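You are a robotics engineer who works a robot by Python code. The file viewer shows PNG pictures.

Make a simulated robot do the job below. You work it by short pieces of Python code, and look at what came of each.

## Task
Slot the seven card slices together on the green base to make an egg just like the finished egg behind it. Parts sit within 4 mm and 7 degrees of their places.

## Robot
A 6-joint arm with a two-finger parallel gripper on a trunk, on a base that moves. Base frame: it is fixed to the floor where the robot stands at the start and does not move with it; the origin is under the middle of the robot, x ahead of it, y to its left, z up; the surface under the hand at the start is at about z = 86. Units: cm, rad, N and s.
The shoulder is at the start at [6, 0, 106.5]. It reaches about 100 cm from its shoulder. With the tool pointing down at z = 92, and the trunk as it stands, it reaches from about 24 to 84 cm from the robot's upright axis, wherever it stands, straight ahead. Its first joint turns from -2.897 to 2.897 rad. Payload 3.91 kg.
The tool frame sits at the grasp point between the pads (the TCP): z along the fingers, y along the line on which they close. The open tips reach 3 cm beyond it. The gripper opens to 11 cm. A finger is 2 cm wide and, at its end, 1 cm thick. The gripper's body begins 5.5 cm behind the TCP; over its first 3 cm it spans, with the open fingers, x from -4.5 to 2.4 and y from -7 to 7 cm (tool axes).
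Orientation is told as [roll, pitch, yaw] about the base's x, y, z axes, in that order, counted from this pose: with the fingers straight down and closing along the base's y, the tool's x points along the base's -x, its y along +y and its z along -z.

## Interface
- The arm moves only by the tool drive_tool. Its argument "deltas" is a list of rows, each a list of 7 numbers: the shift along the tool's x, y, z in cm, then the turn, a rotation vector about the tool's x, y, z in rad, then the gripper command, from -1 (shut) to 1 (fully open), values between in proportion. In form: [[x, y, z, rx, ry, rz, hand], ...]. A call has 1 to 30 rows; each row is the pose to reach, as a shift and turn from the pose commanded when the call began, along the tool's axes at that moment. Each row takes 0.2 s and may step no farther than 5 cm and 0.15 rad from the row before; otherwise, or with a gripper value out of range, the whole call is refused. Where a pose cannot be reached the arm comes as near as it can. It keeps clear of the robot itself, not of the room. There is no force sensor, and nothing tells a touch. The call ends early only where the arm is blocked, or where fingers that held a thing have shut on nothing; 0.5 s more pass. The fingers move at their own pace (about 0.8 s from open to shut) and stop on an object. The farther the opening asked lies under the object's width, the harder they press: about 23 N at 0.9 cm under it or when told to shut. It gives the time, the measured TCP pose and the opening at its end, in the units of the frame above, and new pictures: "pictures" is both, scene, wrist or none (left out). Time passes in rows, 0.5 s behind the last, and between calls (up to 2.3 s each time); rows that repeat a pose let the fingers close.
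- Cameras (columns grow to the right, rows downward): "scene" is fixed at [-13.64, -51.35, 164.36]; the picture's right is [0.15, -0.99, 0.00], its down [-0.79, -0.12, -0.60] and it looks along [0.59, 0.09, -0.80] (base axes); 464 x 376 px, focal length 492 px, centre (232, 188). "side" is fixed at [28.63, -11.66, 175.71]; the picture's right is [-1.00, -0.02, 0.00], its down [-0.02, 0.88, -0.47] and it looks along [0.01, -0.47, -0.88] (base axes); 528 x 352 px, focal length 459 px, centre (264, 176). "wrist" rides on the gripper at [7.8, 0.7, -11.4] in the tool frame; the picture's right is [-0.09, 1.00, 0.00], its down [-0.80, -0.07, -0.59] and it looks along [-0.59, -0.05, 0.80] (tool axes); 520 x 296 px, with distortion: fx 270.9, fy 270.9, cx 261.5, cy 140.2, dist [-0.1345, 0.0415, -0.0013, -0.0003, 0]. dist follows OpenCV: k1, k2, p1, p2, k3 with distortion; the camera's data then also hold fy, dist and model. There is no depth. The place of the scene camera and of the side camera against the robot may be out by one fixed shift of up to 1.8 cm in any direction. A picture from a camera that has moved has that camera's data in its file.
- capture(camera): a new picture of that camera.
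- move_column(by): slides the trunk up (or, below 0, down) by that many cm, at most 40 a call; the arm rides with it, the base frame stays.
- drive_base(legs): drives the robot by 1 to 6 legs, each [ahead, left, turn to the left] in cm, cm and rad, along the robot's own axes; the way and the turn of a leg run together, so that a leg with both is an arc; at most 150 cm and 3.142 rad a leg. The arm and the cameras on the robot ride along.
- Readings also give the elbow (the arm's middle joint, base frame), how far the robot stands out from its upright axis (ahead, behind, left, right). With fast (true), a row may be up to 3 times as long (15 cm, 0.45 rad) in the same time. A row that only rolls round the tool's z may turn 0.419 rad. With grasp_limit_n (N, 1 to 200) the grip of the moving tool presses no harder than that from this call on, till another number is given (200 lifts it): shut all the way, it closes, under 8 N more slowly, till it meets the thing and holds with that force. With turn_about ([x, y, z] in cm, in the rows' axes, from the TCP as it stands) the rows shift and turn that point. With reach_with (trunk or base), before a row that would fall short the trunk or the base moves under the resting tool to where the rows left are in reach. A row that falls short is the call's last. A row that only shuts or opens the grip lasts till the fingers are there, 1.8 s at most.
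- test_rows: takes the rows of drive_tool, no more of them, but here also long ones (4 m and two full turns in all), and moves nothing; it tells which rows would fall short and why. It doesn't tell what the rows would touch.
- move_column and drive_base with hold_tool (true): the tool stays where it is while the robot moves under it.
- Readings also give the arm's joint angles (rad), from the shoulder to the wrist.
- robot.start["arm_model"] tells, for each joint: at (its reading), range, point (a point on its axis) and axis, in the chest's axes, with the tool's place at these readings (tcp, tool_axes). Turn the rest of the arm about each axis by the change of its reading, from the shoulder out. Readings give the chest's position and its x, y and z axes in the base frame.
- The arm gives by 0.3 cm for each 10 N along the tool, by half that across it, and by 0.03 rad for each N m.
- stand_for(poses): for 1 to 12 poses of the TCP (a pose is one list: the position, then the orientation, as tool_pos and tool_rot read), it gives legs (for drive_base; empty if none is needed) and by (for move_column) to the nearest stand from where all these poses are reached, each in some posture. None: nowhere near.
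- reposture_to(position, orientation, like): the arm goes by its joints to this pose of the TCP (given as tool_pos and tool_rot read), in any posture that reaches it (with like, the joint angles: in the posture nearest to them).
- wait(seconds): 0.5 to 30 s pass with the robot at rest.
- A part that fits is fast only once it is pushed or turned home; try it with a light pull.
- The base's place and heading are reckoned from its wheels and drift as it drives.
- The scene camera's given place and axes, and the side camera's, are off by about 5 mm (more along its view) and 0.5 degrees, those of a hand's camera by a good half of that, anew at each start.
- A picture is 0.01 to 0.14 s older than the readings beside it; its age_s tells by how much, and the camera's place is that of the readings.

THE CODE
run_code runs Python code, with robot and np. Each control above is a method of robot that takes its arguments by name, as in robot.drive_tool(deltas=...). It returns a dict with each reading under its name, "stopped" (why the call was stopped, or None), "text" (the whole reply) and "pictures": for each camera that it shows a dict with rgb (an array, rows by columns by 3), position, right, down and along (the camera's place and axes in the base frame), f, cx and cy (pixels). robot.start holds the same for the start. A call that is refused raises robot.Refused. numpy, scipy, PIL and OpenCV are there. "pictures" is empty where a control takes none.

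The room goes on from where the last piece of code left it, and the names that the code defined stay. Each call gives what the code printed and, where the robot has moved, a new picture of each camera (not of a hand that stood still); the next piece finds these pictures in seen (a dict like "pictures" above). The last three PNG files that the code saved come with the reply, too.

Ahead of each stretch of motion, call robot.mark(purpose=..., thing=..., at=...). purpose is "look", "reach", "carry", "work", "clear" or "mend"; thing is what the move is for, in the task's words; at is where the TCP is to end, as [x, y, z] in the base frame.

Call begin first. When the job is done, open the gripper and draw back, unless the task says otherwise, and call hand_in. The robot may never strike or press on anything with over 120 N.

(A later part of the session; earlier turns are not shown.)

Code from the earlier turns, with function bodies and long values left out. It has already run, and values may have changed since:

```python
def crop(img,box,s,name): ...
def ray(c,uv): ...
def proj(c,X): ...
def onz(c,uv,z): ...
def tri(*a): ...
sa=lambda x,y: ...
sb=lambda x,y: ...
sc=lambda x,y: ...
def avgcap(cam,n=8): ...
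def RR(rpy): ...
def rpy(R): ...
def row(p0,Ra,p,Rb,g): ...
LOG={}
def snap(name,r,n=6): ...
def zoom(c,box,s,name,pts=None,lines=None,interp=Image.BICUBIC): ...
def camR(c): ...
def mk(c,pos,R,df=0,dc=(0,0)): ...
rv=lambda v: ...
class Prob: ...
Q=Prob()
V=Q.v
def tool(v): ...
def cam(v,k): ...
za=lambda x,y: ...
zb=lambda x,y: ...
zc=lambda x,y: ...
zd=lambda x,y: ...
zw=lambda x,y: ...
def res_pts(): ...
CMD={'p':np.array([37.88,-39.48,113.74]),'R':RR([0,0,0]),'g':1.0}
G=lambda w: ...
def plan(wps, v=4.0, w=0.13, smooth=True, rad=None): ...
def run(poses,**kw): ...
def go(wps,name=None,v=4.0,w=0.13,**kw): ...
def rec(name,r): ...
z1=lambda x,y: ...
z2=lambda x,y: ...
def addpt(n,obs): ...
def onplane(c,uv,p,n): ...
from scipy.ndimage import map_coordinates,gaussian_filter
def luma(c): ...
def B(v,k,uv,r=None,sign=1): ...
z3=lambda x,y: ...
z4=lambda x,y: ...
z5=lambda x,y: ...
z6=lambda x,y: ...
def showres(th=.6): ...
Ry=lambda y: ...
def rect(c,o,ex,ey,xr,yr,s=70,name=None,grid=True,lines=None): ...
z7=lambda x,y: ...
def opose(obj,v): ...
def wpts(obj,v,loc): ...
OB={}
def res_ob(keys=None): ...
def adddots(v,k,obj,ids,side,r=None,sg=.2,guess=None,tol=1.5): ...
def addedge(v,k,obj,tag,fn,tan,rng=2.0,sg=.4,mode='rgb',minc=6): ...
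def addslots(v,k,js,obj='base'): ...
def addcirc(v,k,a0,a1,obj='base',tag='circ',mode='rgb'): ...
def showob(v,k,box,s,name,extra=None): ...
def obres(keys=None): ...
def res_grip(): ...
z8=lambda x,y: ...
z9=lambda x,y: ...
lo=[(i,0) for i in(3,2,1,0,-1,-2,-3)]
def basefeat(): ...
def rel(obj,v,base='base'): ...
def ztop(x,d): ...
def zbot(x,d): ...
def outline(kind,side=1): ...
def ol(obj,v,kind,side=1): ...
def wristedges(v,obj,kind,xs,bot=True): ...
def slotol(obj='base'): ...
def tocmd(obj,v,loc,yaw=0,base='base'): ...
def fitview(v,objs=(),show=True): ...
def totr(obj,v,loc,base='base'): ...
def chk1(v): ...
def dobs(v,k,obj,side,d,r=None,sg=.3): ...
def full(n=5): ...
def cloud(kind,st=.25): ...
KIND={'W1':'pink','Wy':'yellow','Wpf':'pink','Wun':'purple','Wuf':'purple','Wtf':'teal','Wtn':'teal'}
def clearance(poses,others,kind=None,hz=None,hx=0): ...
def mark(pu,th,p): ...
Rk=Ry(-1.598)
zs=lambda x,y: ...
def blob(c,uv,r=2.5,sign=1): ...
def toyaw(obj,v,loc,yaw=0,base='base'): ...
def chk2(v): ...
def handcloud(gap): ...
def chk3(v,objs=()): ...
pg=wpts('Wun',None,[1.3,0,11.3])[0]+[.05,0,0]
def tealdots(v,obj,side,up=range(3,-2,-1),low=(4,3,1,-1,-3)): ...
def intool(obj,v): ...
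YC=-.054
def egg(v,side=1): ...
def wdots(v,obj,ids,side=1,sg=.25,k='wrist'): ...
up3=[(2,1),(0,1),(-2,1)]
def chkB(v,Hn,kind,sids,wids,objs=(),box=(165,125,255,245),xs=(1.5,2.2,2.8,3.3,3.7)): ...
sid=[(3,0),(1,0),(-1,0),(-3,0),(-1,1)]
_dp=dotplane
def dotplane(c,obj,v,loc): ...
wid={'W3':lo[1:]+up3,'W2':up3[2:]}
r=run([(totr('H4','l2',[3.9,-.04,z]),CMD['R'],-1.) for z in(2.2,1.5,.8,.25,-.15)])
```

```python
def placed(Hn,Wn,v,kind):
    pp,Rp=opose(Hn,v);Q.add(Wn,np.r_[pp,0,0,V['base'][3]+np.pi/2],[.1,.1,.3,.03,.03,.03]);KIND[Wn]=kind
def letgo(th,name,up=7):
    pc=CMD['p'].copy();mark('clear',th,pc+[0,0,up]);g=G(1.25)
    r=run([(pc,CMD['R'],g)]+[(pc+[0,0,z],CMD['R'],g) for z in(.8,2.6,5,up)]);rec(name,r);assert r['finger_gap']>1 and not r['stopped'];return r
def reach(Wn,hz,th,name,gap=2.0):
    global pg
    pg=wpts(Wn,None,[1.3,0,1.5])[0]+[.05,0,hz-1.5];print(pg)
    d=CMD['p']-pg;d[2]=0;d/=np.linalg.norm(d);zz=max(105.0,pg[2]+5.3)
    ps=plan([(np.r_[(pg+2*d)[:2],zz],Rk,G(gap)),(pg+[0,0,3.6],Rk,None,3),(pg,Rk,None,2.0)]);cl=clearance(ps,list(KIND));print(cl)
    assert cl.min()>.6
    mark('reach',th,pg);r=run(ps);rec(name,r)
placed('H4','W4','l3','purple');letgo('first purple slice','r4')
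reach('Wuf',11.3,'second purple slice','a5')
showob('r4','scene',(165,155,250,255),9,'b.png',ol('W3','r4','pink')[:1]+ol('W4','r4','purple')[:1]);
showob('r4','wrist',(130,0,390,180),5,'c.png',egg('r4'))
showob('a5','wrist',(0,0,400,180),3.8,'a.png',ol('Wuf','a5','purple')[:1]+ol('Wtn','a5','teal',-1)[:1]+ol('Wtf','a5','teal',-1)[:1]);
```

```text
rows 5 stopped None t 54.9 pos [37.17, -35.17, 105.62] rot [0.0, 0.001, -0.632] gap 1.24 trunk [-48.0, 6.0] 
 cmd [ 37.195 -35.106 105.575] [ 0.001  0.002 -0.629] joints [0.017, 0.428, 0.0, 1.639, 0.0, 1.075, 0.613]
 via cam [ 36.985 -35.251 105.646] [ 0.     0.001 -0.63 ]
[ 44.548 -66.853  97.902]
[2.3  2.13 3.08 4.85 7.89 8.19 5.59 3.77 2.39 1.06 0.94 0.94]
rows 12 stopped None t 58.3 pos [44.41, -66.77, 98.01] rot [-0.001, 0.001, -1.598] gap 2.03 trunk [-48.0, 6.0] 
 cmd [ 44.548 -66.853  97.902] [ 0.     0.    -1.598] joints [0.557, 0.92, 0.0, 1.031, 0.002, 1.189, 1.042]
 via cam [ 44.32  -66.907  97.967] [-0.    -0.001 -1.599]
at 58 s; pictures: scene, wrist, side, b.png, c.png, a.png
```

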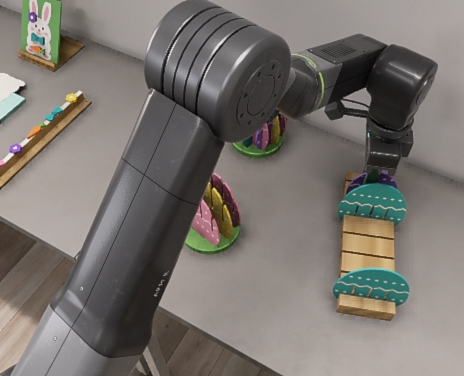

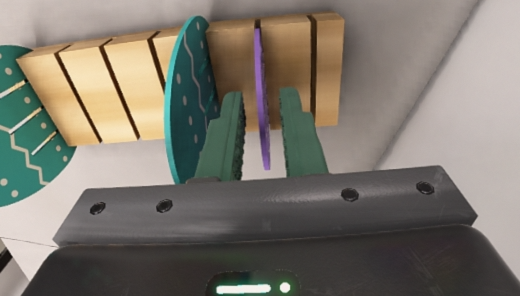

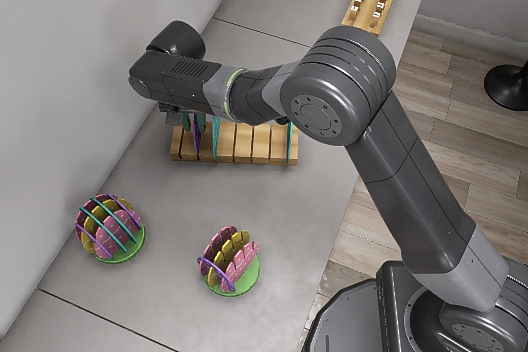

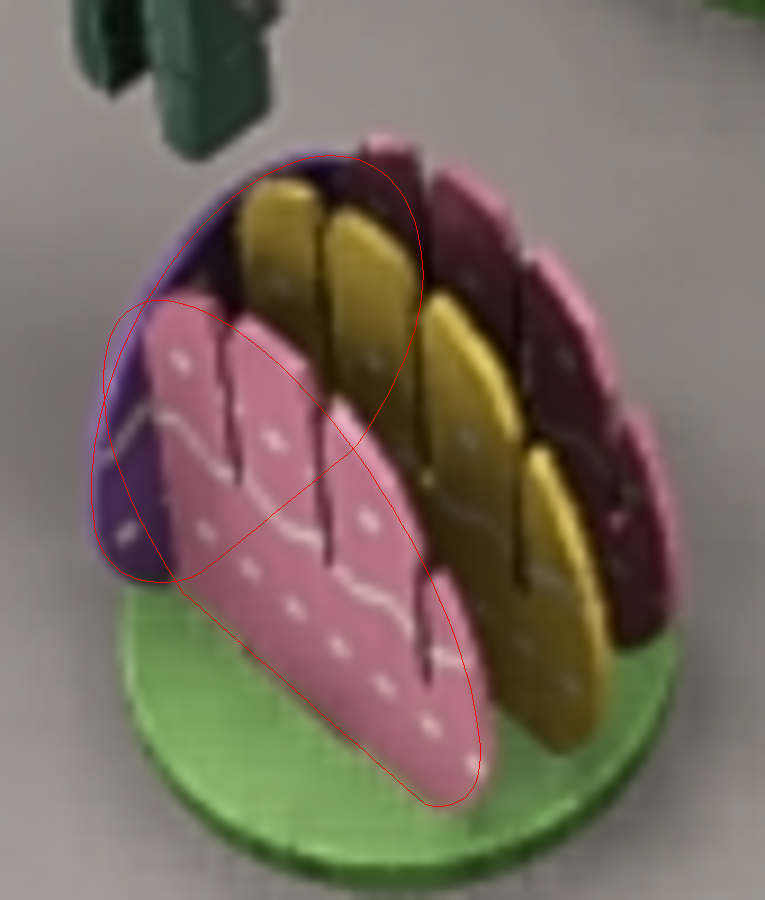

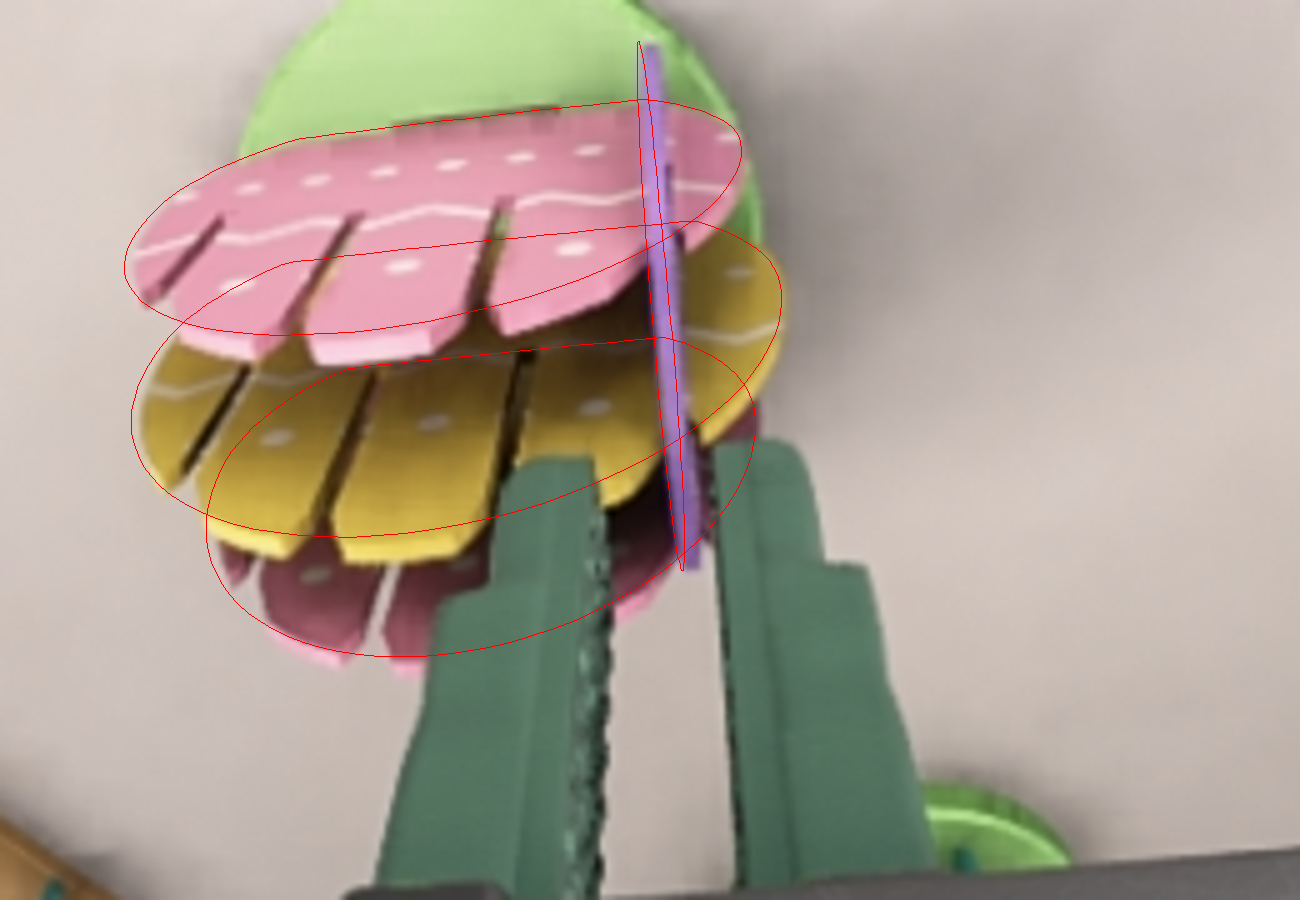

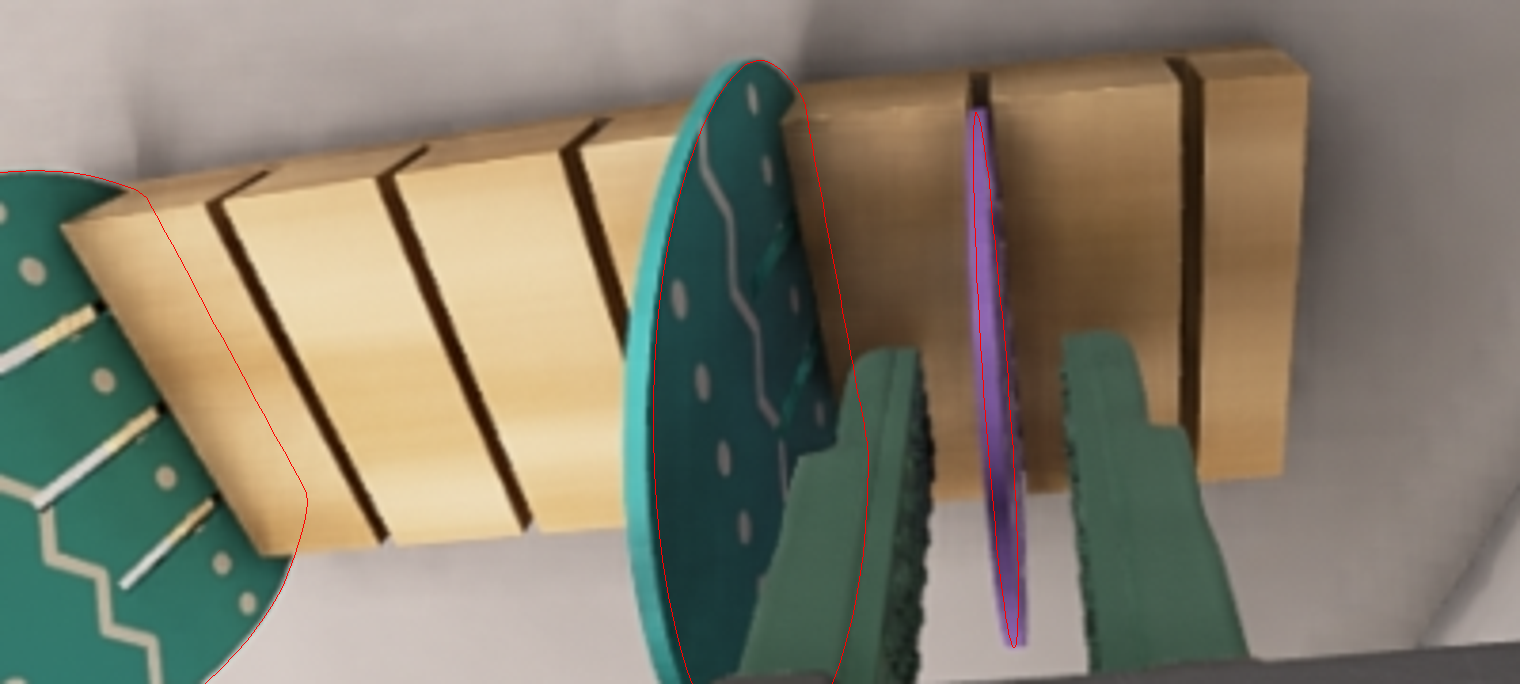

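```python
wdots('a5','Wtf',[(3,1),(2,1),(1,1),(0,1),(4,0),(3,0),(1,0)],-1);wdots('a5','Wtn',[(3,0),(1,0),(-1,0),(-3,0)],-1);fitview('a5');it_=intool('Wuf','a5');print(it_)
hx,hz=it_[0][0],it_[0][2];assert abs(hx+1.3)<.1
r=run([(CMD['p'],CMD['R'],-1.)]);assert .15<r['finger_gap']<.4
KIND.pop('Wuf')
RB=RR([0.0,0.001,-.629]);ph=wpts('base',None,[-3.9,YC-hx,11.4+hz])[0]+[.06,-.06,.08];print(ph)
wp=[(pg+[0,0,3.4],Rk,None,2.5),([43.8,-59,108.5],Ry(-1.55),None),([37,-48.5,112.3],Ry(-.9),None),(ph+[0,-.3,2.0],RB,None),(ph,RB,None,2)]
ps=plan(wp);cl=clearance(ps,list(KIND),'purple',hz,hx);print(cl)
assert cl[:-2].min()>.9
mark('carry','second purple slice',ph-[0,0,11.4]);r=run(ps);rec('h5',r)
Q.add('H5',[hx,.0,hz,.0,0.0,.004],[.1,.15,.1,.012,.03,.006])
# the lower slices may have shifted a little: give them fresh poses
def renew(a,b):
    d=V[a].copy();Q.add(b,d,[.04,.04,.02,.008,.002,.006]);KIND[b]=KIND.pop(a)
renew('W3','W3b');adddots('r4','scene','W3b',lo[1:]+up3,1,tol=.75);adddots('a5','side','W3b',lo[2:]+up3[1:],1,r=2,tol=.5)
Q.solve(lambda:res_ob(lambda k:k[2]=='W3b'),['W3b']);print(rel('W3b',None))
wid={'W3b':lo[1:-1]+up3[:2],'W2':up3[:2],'W1':up3[:1]}
chkB('h5','H5','purple',sid,wid,['H5'],xs=(2.4,2.8,3.1,3.4,3.7),box=(165,135,265,255))
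showob('h5','wrist',(200,0,420,160),6,'c.png',egg('h5'));
```

```text
cost 5.6924974925032705 t [ 0.07  -0.005 -0.073 -0.    -0.003 -0.001] err [-0.068  0.078  0.034]
('a5', 'wrist', 'Wtf', 'dots') 7 mean [0.01 0.02] rms 0.12
('a5', 'wrist', 'Wtn', 'dots') 4 mean [ 0.03 -0.06] rms 0.07
(array([-1.387,  0.003, 11.335]), array([ 0.001, -0.001,  0.003]), array([1.393, 0.005, 9.334]))
rows 1 stopped None t 59.1 pos [44.4, -66.78, 98.0] rot [-0.001, 0.001, -1.598] gap 0.21 trunk [-48.0, 6.0] 
 cmd [ 44.548 -66.853  97.902] [ 0.     0.    -1.598] joints [0.557, 0.92, 0.0, 1.031, 0.002, 1.19, 1.04]
[ 32.533 -41.345 110.228]
[2.8  2.85 3.12 3.7  3.61 3.88 4.77 6.34 6.94 5.91 4.21 2.68 1.45 0.72]
rows 14 stopped None t 62.9 pos [32.59, -41.22, 110.26] rot [-0.002, 0.003, -0.625] gap 0.21 trunk [-48.0, 6.0] 
 cmd [ 32.533 -41.345 110.228] [-0.     0.001 -0.629] joints [0.173, 0.309, 0.0, 1.649, 0.0, 1.185, 0.452]
 via cam [ 32.486 -41.203 110.289] [-0.     0.001 -0.625]
(array([-0.047,  2.55 , -0.028]), array([-0.044, -0.029, -0.182]))
10.417155618045198 [-0.059  0.011  0.006 -0.001  0.001  0.   ] [-1.335 -0.082 11.258  0.011 -0.005  0.008] err [-0.002  0.136  0.038]
('h5', 'scene', 'H5', 'dots') 5 mean [0.02 0.17] rms 0.32
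('h5', 'wrist', 'W3b', 'dots') 7 mean [-0.    0.02] rms 0.14
('h5', 'wrist', 'W2', 'dots') 1 mean [-0.01 -0.11] rms 0.08
('h5', 'wrist', 'H5', 'topL') 5 mean -0.03 rms 0.36
(array([-3.915,  0.029, 11.591]), array([ 0.769, -0.449, 90.6  ]))
at 63 s; pictures: scene, wrist, side, b.png, c.png
```

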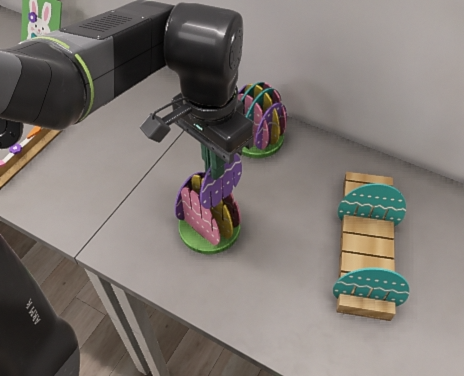

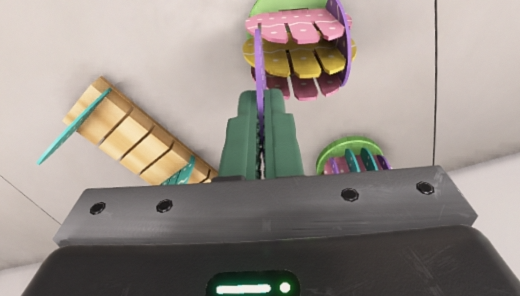

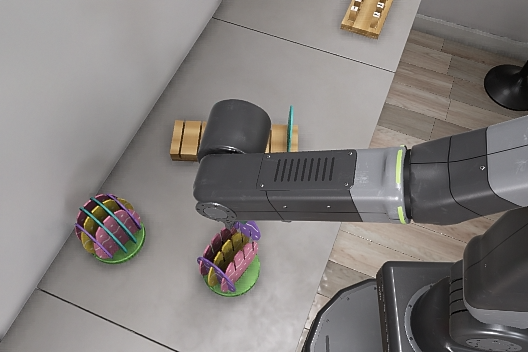

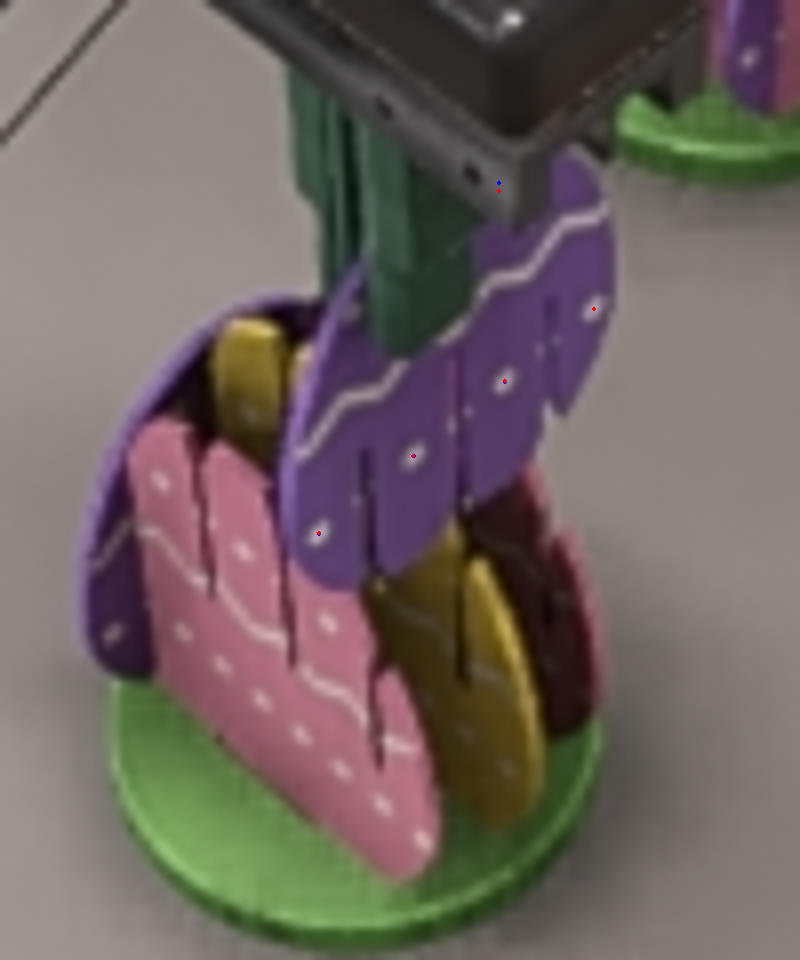

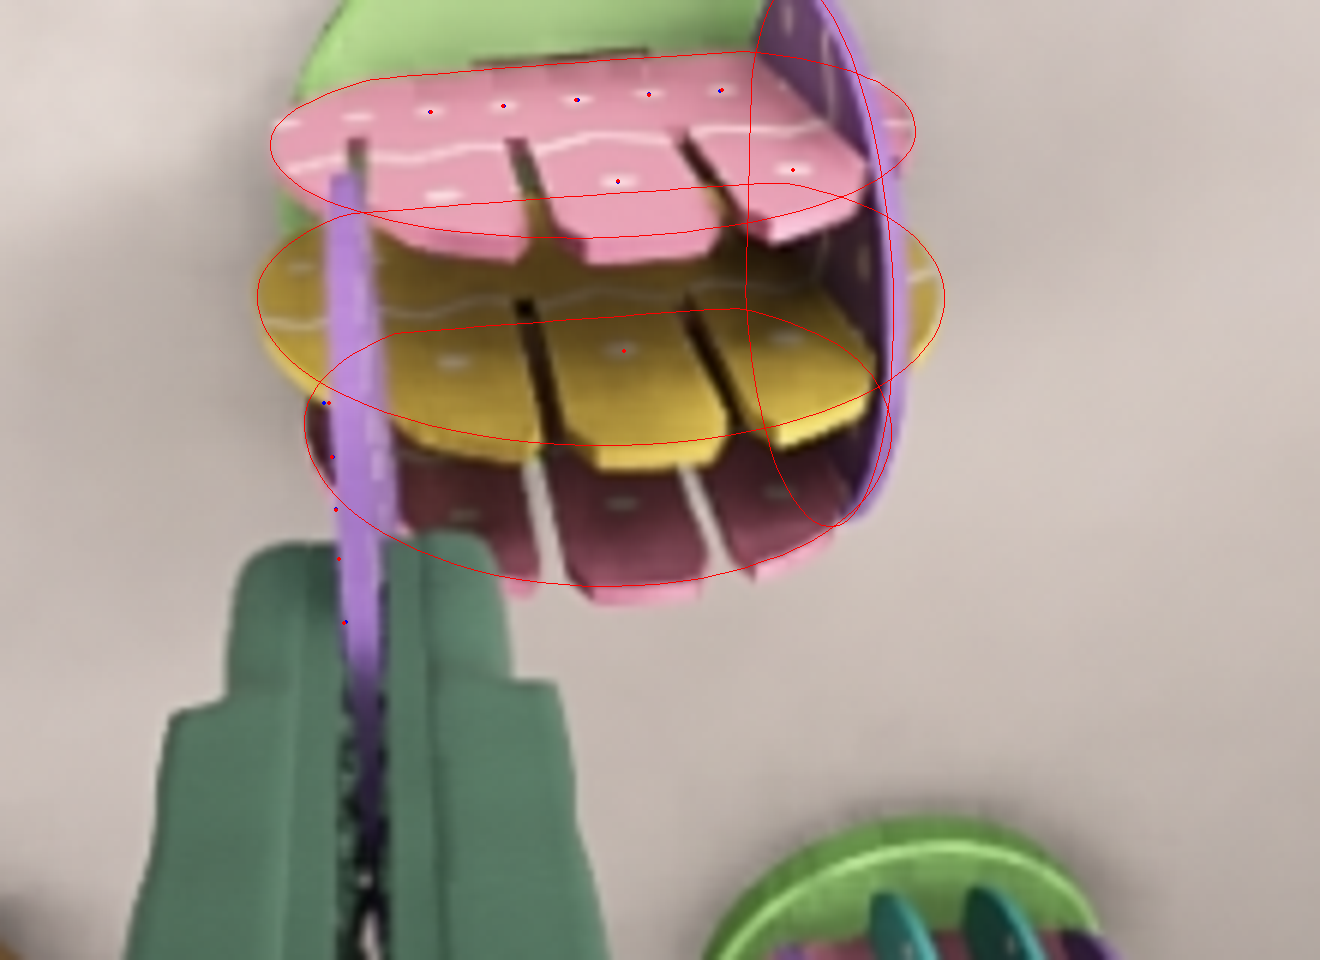

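```python
Q.add('H5',[hx,.0,hz,.0,0.0,.004],[.1,.15,.1,.003,.01,.002]);sid=sid[:4]
wid={'W3b':lo[1:]+up3,'W2':up3[1:2],'W1':up3[1:]}
adddots('h5','side','H5',[(3,0),(1,0)],-1,r=2,tol=1)
chkB('h5','H5','purple',sid,wid,['H5'],xs=(2.4,2.8,3.1,3.4),box=(165,135,265,255))
showob('h5','side',(190,210,275,300),10,'c.png',ol('H5','h5','purple',-1)[:1]);
```

```text
4.353274839099963 [-0.068  0.001 -0.006 -0.     0.     0.   ] [-1.388  0.004 11.328  0.    -0.     0.004] err [-0.011  0.126  0.025]
('h5', 'scene', 'H5', 'dots') 4 mean [0. 0.] rms 0.07
('h5', 'side', 'H5', 'dots') 2 mean [-0.02  0.02] rms 0.07
('h5', 'wrist', 'W3b', 'dots') 9 mean [0.02 0.01] rms 0.14
('h5', 'wrist', 'W2', 'dots') 1 mean [ 0.07 -0.1 ] rms 0.09
('h5', 'wrist', 'W1', 'dots') 1 mean [-0.18  0.02] rms 0.13
('h5', 'wrist', 'H5', 'topL') 4 mean 0.03 rms 0.05
(array([-3.837, -0.024, 11.508]), array([ 0.146, -0.169, 90.36 ]))
at 63 s; pictures: b.png, c.png
```

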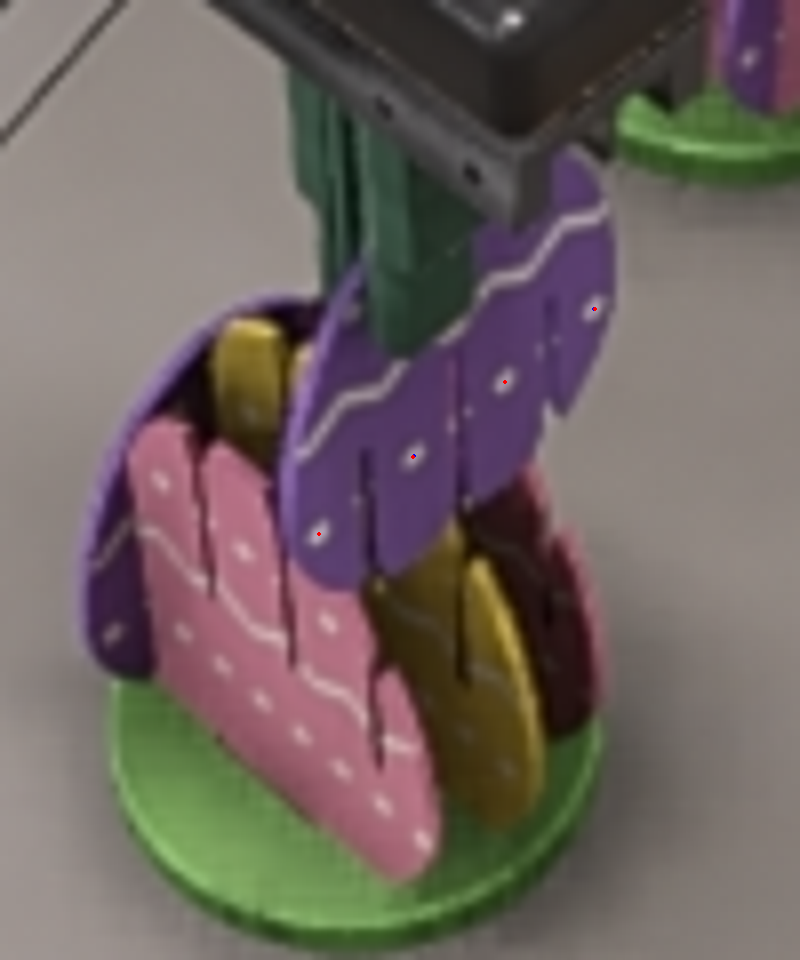

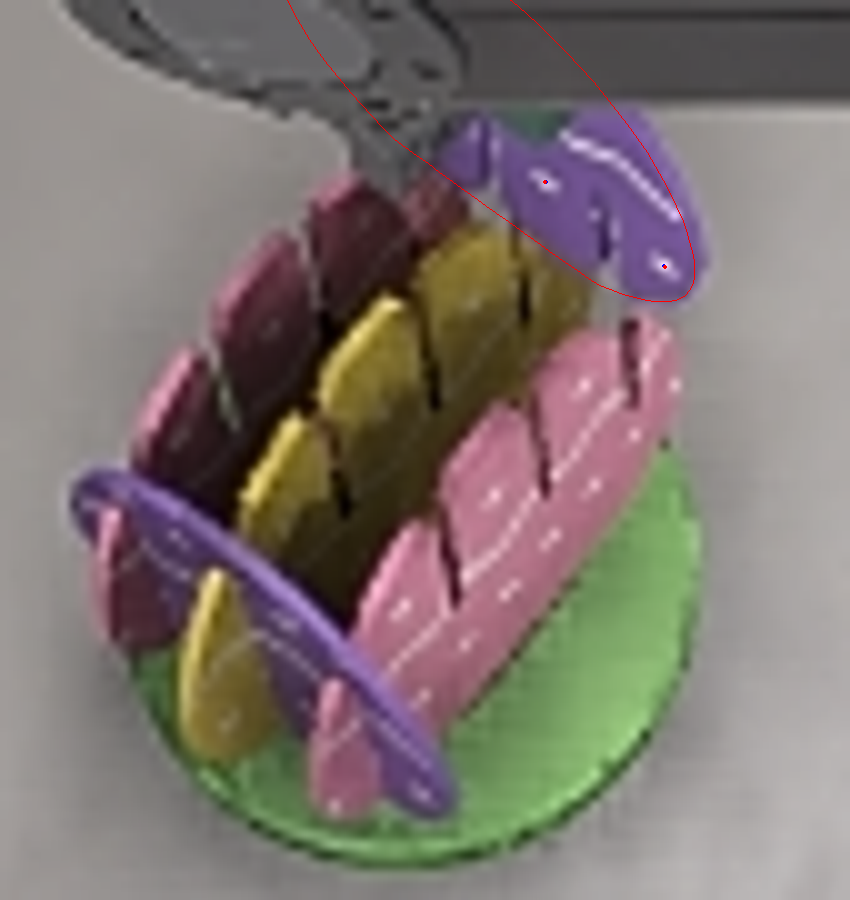

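```python
def slide(Hn,v,xy,zs,name,yawfix=False):
    R=toyaw(Hn,v,[0,0,0],np.pi/2-.002)[1] if yawfix else CMD['R']
    r=run([(totr(Hn,v,[xy[0],xy[1],z]),R,-1.) for z in zs]);rec(name,r);assert not r['stopped']
slide('H5','h5',(-3.92,-.06),(11.0,10.4,9.8,9.2,8.6,8.0,7.6),'m1',True)
chkB('m1','H5','purple',sid,wid,box=(165,135,265,255))
q=rel('H5','m1')[0];assert abs(q[2]-7.6)<.2 and abs(q[0]+3.92)<.12 and abs(q[1]+.06)<.12
slide('H5','m1',(-3.93,-.10),(7.0,5.9,4.8,3.9,3.2),'m2')
chkB('m2','H5','purple',sid,wid,box=(165,135,265,255));showob('m2','wrist',(200,0,440,180),5,'c.png',egg('m2'));
```

```text
rows 7 stopped None t 64.6 pos [32.48, -41.38, 106.42] rot [-0.001, 0.004, -0.633] gap 0.21 trunk [-48.0, 6.0] 
 cmd [ 32.513 -41.433 106.32 ] [-0.     0.001 -0.637] joints [0.178, 0.361, 0.0, 1.709, 0.002, 1.075, 0.456]
 via cam [ 32.398 -41.458 106.339] [ 0.     0.001 -0.634]
11.907723520712652 [-0.082 -0.015 -0.029 -0.    -0.    -0.   ] [-1.388  0.004 11.328  0.    -0.     0.004] err [-0.115  0.038  0.07 ]
('m1', 'scene', 'H5', 'dots') 4 mean [0.02 0.02] rms 0.06
('m1', 'wrist', 'W3b', 'dots') 9 mean [0.01 0.03] rms 0.11
('m1', 'wrist', 'W1', 'dots') 1 mean [-1.01 -1.39] rms 1.21
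(array([-4.05 , -0.017,  7.644]), array([ 0.076, -0.219, 89.873]))
Traceback (most recent call last):
  File "code52", line 7, in <module>
    q=rel('H5','m1')[0];assert abs(q[2]-7.6)<.2 and abs(q[0]+3.92)<.12 and abs(q[1]+.06)<.12
                               ^^^^^^^^^^^^^^^^^^^^^^^^^^^^^^^^^^^^^^^^^^^^^^^^^^^^^^^^^^^^^
AssertionError
at 65 s; pictures: scene, wrist, side, b.png, c.png
```

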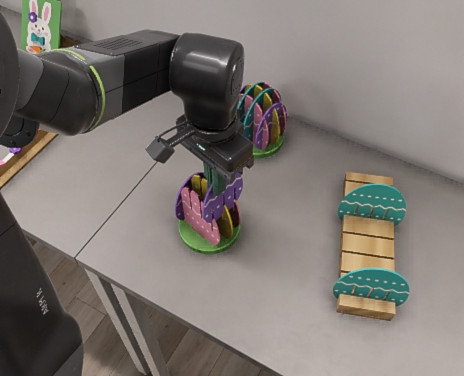

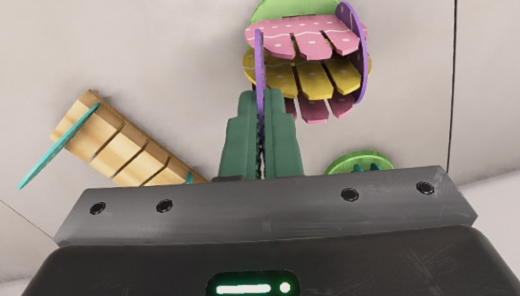

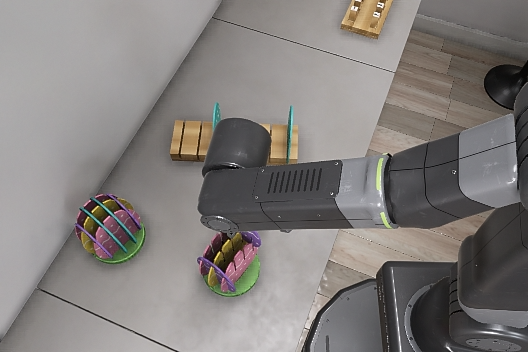

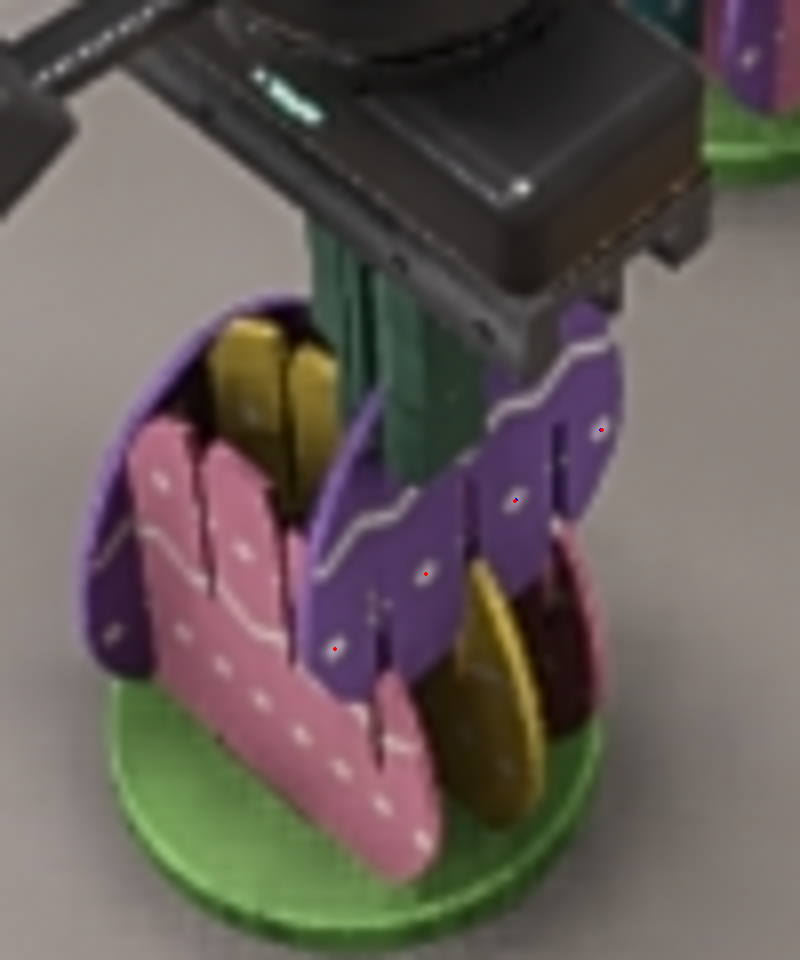

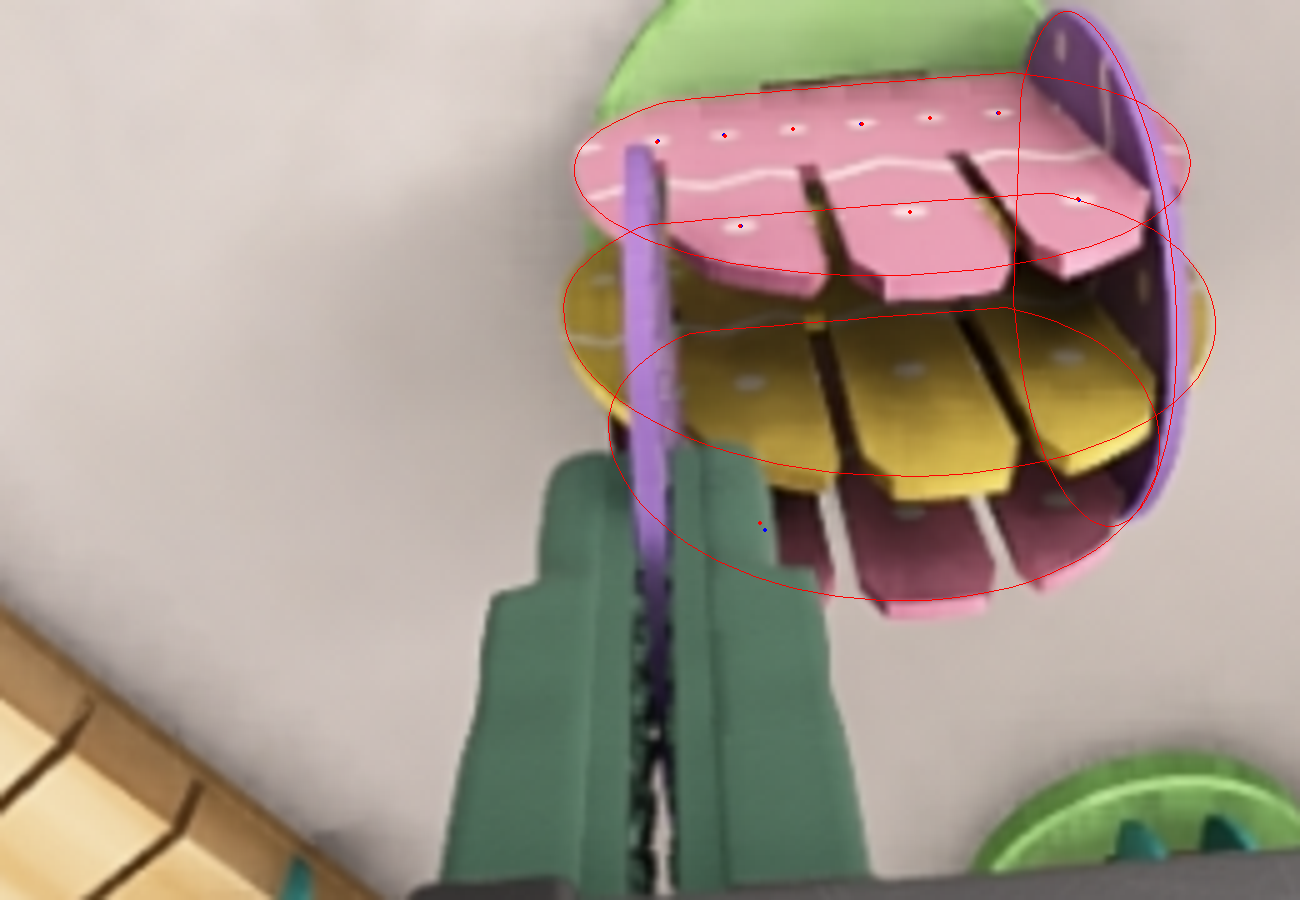

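```python
wid={'W3b':lo[1:-1]+up3}
slide('H5','m1',(-3.95,-.10),(7.1,6.1,5.0,4.0,3.2,2.7),'m2')
chkB('m2','H5','purple',sid,wid,box=(165,135,265,255));showob('m2','wrist',(200,0,440,180),5,'c.png',egg('m2'));
```

```text
rows 6 stopped None t 66.2 pos [32.65, -41.39, 101.37] rot [-0.001, 0.004, -0.633] gap 0.21 trunk [-48.0, 6.0] 
 cmd [ 32.639 -41.401 101.376] [-0.     0.001 -0.637] joints [0.176, 0.445, 0.0, 1.768, 0.002, 0.932, 0.456]
 via cam [ 32.577 -41.376 101.329] [ 0.001  0.003 -0.634]
28.892805473884017 [-0.138  0.045 -0.025 -0.001 -0.001  0.001] [-1.388  0.004 11.328  0.    -0.     0.004] err [-0.127  0.056 -0.031]
('m2', 'scene', 'H5', 'dots') 4 mean [0.17 0.16] rms 0.38
('m2', 'wrist', 'W3b', 'dots') 8 mean [-0.05 -0.31] rms 0.56
(array([-3.938, -0.095,  2.6  ]), array([ 0.06 , -0.142, 89.925]))
at 66 s; pictures: scene, wrist, side, b.png, c.png
```

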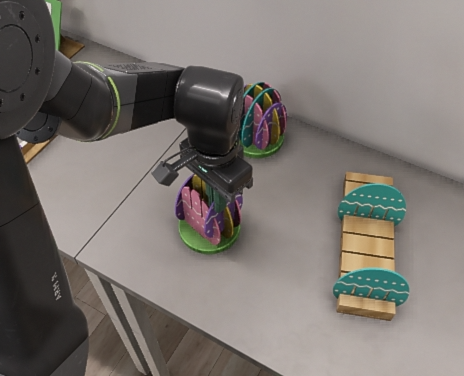

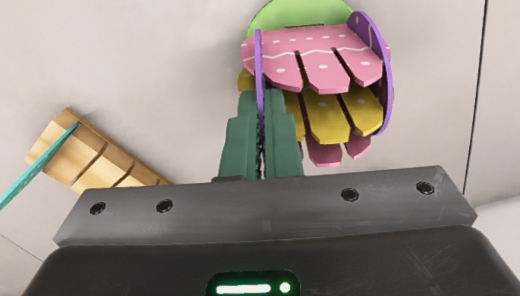

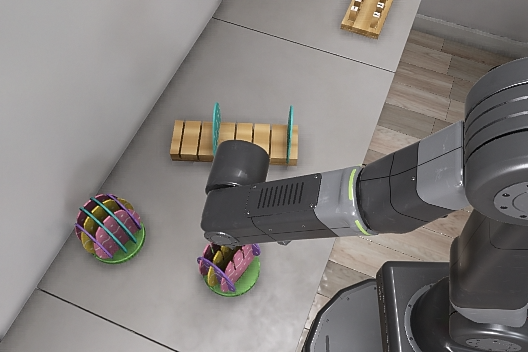

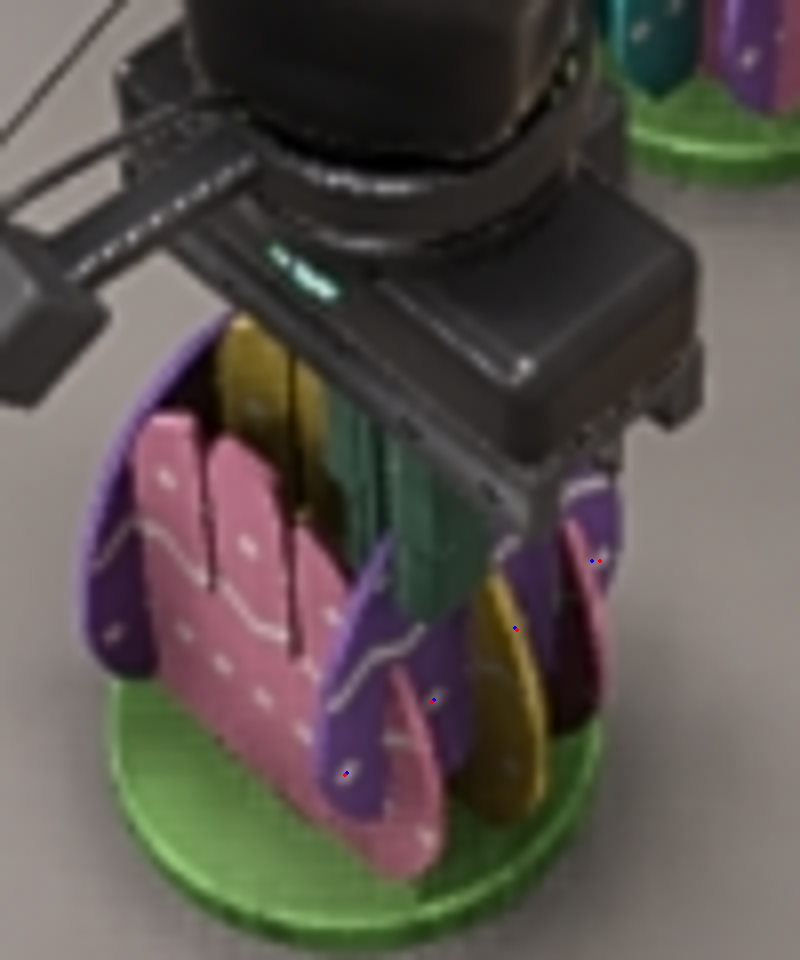

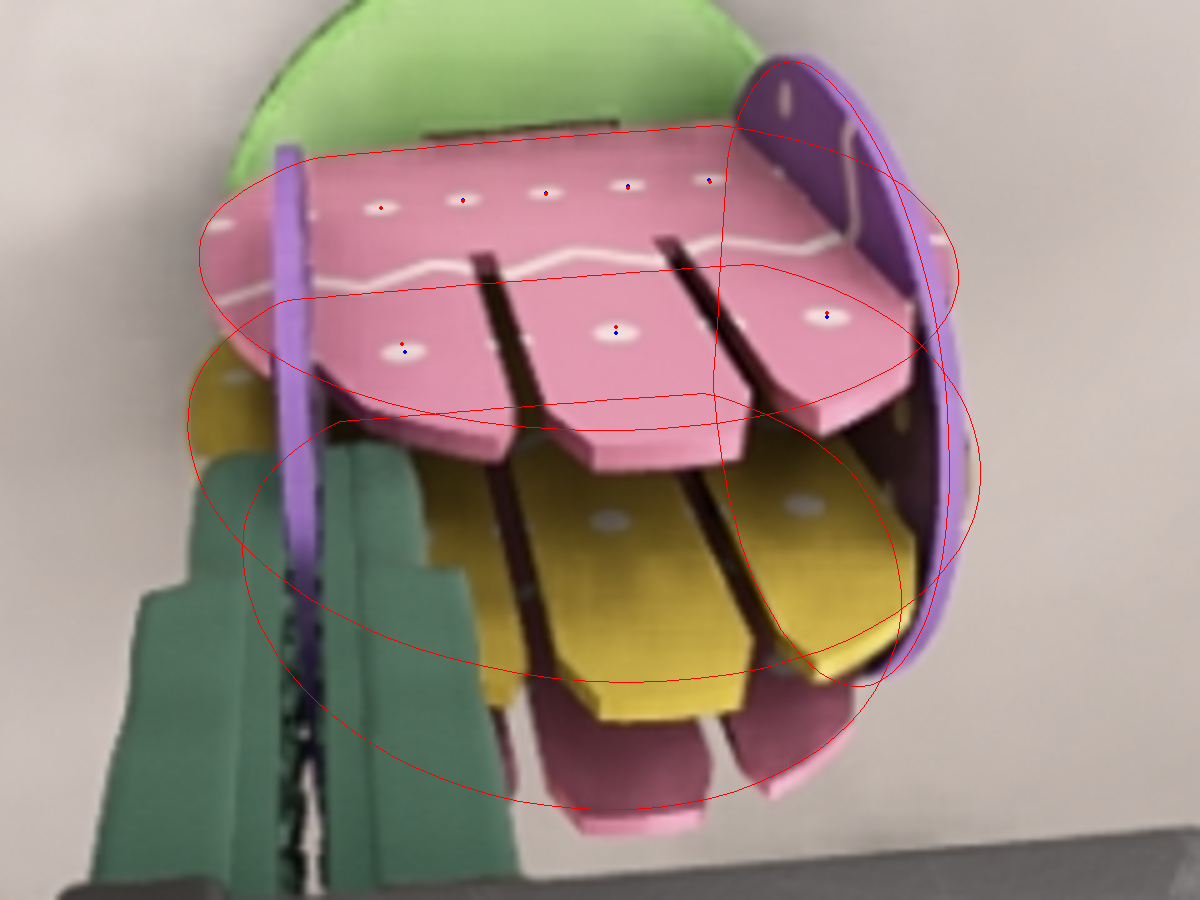

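```python
def _dp(c,obj,v,loc):
    p,R=opose(obj,v);g=np.arange(-.5,.501,.025);gx,gz=np.meshgrid(g,g);rr=np.hypot(gx,gz);l=np.array(loc,float)
    Y=c['img']@np.array([-.1,.2,.9] if KIND.get(obj)=='yellow' else [.15,.5,.35]);ring=(rr>.38)&(rr<.5);A=np.stack([gx*0+1,gx,gz],-1)
    for it in range(6):
        uv=proj(c,p+(l+np.c_[gx.ravel(),0*gx.ravel(),gz.ravel()*1.4])@R.T);a=map_coordinates(Y,[uv[:,1]-.5,uv[:,0]-.5],order=1,mode='nearest').reshape(gx.shape)
        a=a-A@np.linalg.lstsq(A[ring],a[ring],rcond=None)[0];pk=a[rr<.3].max();w=np.clip(a-.4*pk,0,None)*(rr<.42)
        if pk<6 or w.sum()<=0:return None
        l=l+[(w*gx).sum()/w.sum(),0,1.4*(w*gz).sum()/w.sum()]
    return proj(c,p+R@l)[0]
def renew(a,b):
    d=V[a].copy();Q.add(b,d,[.04,.04,.02,.02,.002,.008]);KIND[b]=KIND.pop(a)
renew('W3b','W3c');renew('W2','W2c')
adddots('m2','scene','H5',[(3,0),(1,0)],1,tol=.75,r=2);adddots('m2','scene','W3c',[(2,0),(1,0),(0,0),(2,1),(0,1)],1,tol=1)
wdots('m2','W3c',lo[1:-1]+up3);OB.pop(('m2','wrist','W3b','dots'));wdots('m2','W2c',up3[:2]+[(-4,0)]);adddots('m2','side','W3c',[(2,0),(1,0),(0,0),(-1,0),(2,1),(0,1)],1,tol=.75,r=2)
o=Q.solve(lambda:res_ob(lambda k:k[0]=='m2'),['t_m2','W3c','W2c']);obres(lambda k:k[0]=='m2')
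for n in('H5','W3c','W2c'):print(n,rel(n,'m2'))
def room(v,wp,wy,x):
    p,R=tool(v)
    for n,sd,z in((wp,-1,10.9),(wy,1,11.5)):print(n,'face in tool',R.T@(wpts(n,v,[x,sd*.15,z])[0]-p))
room('m2','W3c','W2c',-2.9)
showob('m2','wrist',(220,40,330,150),10,'c.png',ol('W3c','m2','pink',-1));
```

```text
('m2', 'scene', 'H5', 'dots') 2 mean [ 0.07 -0.02] rms 0.06
('m2', 'scene', 'W3c', 'dots') 5 mean [-0.32  0.04] rms 0.54
('m2', 'wrist', 'W3c', 'dots') 8 mean [-0.03  0.01] rms 0.06
('m2', 'wrist', 'W2c', 'dots') 3 mean [ 0.09 -0.03] rms 0.15
('m2', 'side', 'W3c', 'dots') 6 mean [-0.05  0.04] rms 0.11
H5 (array([-3.923, -0.174,  2.564]), array([ 0.055, -0.234, 89.863]))
W3c (array([-0.035,  2.551, -0.019]), array([ 0.891, -0.007,  0.226]))
W2c (array([-0.064, -0.075,  0.007]), array([0.686, 0.112, 0.017]))
W3c face in tool [1.046 0.97  3.024]
W2c face in tool [-1.235  0.978  2.378]
at 66 s; pictures: c.png
```

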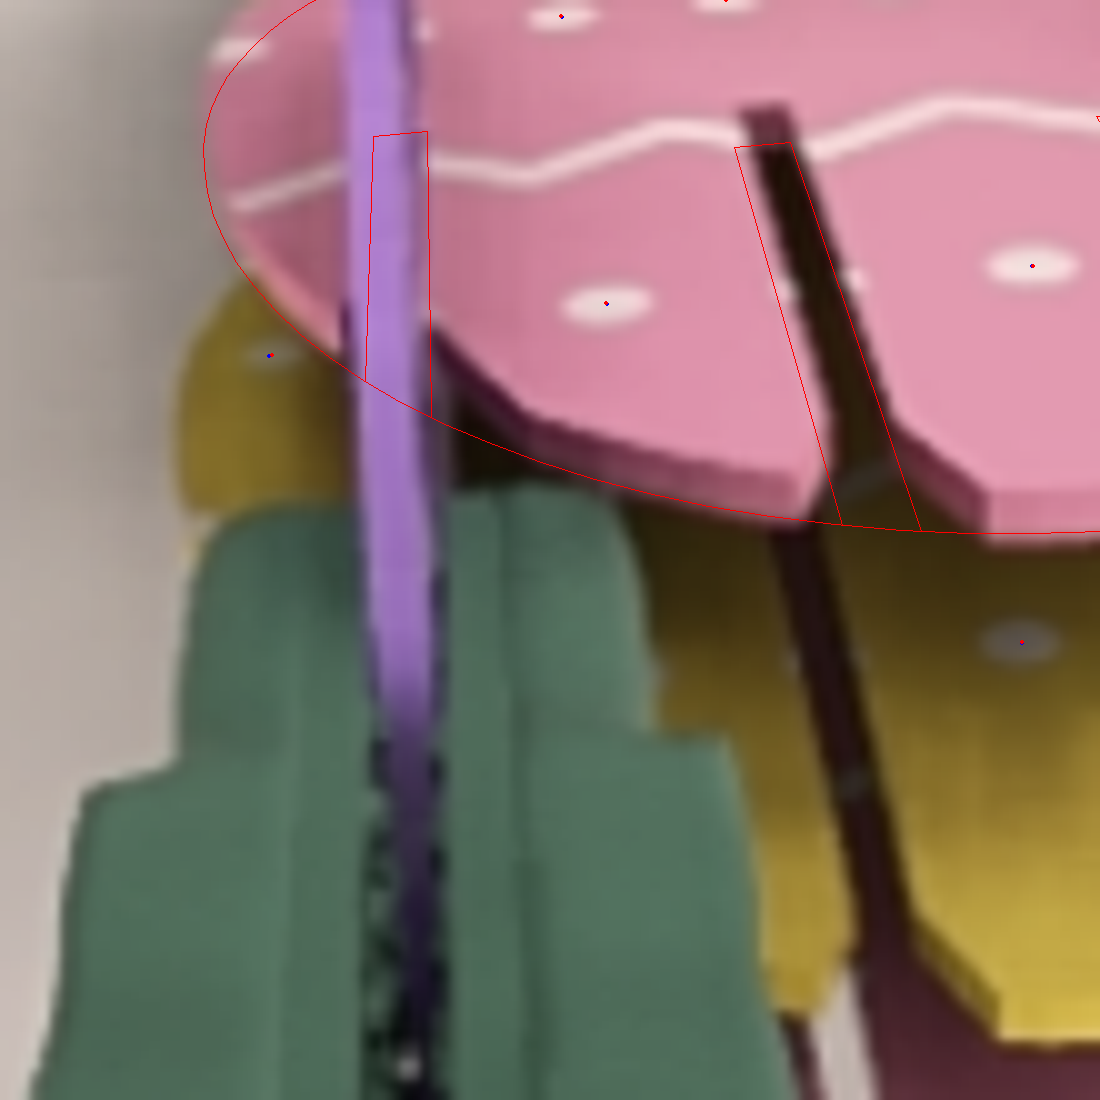

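```python
mark('work','second purple slice',totr('H5','m2',[-3.93,-.08,-.15]))
r=run([(totr('H5','m2',[-3.93,y,z]),CMD['R'],-1.) for y,z in((-.17,2.2),(-.15,1.7),(-.11,1.0),(-.09,.35),(-.08,-.15))]);rec('m3',r)
renew('W3c','W3d');renew('W2c','W2d');V['W3d'][3]=V['W2d'][3]=.004
def fitfree(v,Hn,w3,w2,sH,s3,w3i,w2i):
    for it in range(3):
        if sH:adddots(v,'scene',Hn,sH,1,tol=.75,r=2)
        if s3:adddots(v,'scene',w3,s3,1,tol=.75)
        if it:wdots(v,w3,w3i);wdots(v,w2,w2i)
        o=Q.solve(lambda:res_ob(lambda k:k[0]==v),['t_'+v,w3,w2])
    obres(lambda k:k[0]==v);print('err',tool(v)[0]-LOG[v]['cmd']['p'])
    for n in(Hn,w3,w2):print(n,rel(n,v))
    showob(v,'scene',(165,135,265,255),8,'b.png');showob(v,'wrist',(150,0,440,180),5,'c.png',egg(v))
fitfree('m3','H5','W3d','W2d',[(3,0),(1,0)],[(2,0),(1,0),(0,0),(0,1)],lo[1:-1]+up3,up3[:2])
```

```text
rows 5 stopped None t 67.7 pos [32.51, -41.4, 98.87] rot [-0.003, 0.004, -0.633] gap 0.21 trunk [-48.0, 6.0] 
 cmd [ 32.559 -41.352  98.662] [-0.     0.001 -0.637] joints [0.176, 0.494, 0.0, 1.798, 0.0, 0.853, 0.457]
 via cam [ 32.504 -41.355  98.822] [ 0.001  0.002 -0.634]
('m3', 'scene', 'H5', 'dots') 2 mean [ 0.63 -0.41] rms 0.74
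('m3', 'scene', 'W3d', 'dots') 4 mean [-0.02  0.  ] rms 0.06
('m3', 'wrist', 'W3d', 'dots') 8 mean [0.01 0.01] rms 0.08
('m3', 'wrist', 'W2d', 'dots') 2 mean [0.   0.01] rms 0.03
err [-0.113  0.013  0.097]
H5 (array([-3.997, -0.016,  0.012]), array([ 0.184, -0.25 , 89.884]))
W3d (array([-0.053,  2.56 , -0.013]), array([ 0.038,  0.01 , -0.126]))
W2d (array([-0.066, -0.069,  0.006]), array([-0.098,  0.106, -0.04 ]))
at 68 s; pictures: scene, wrist, side, b.png, c.png
```

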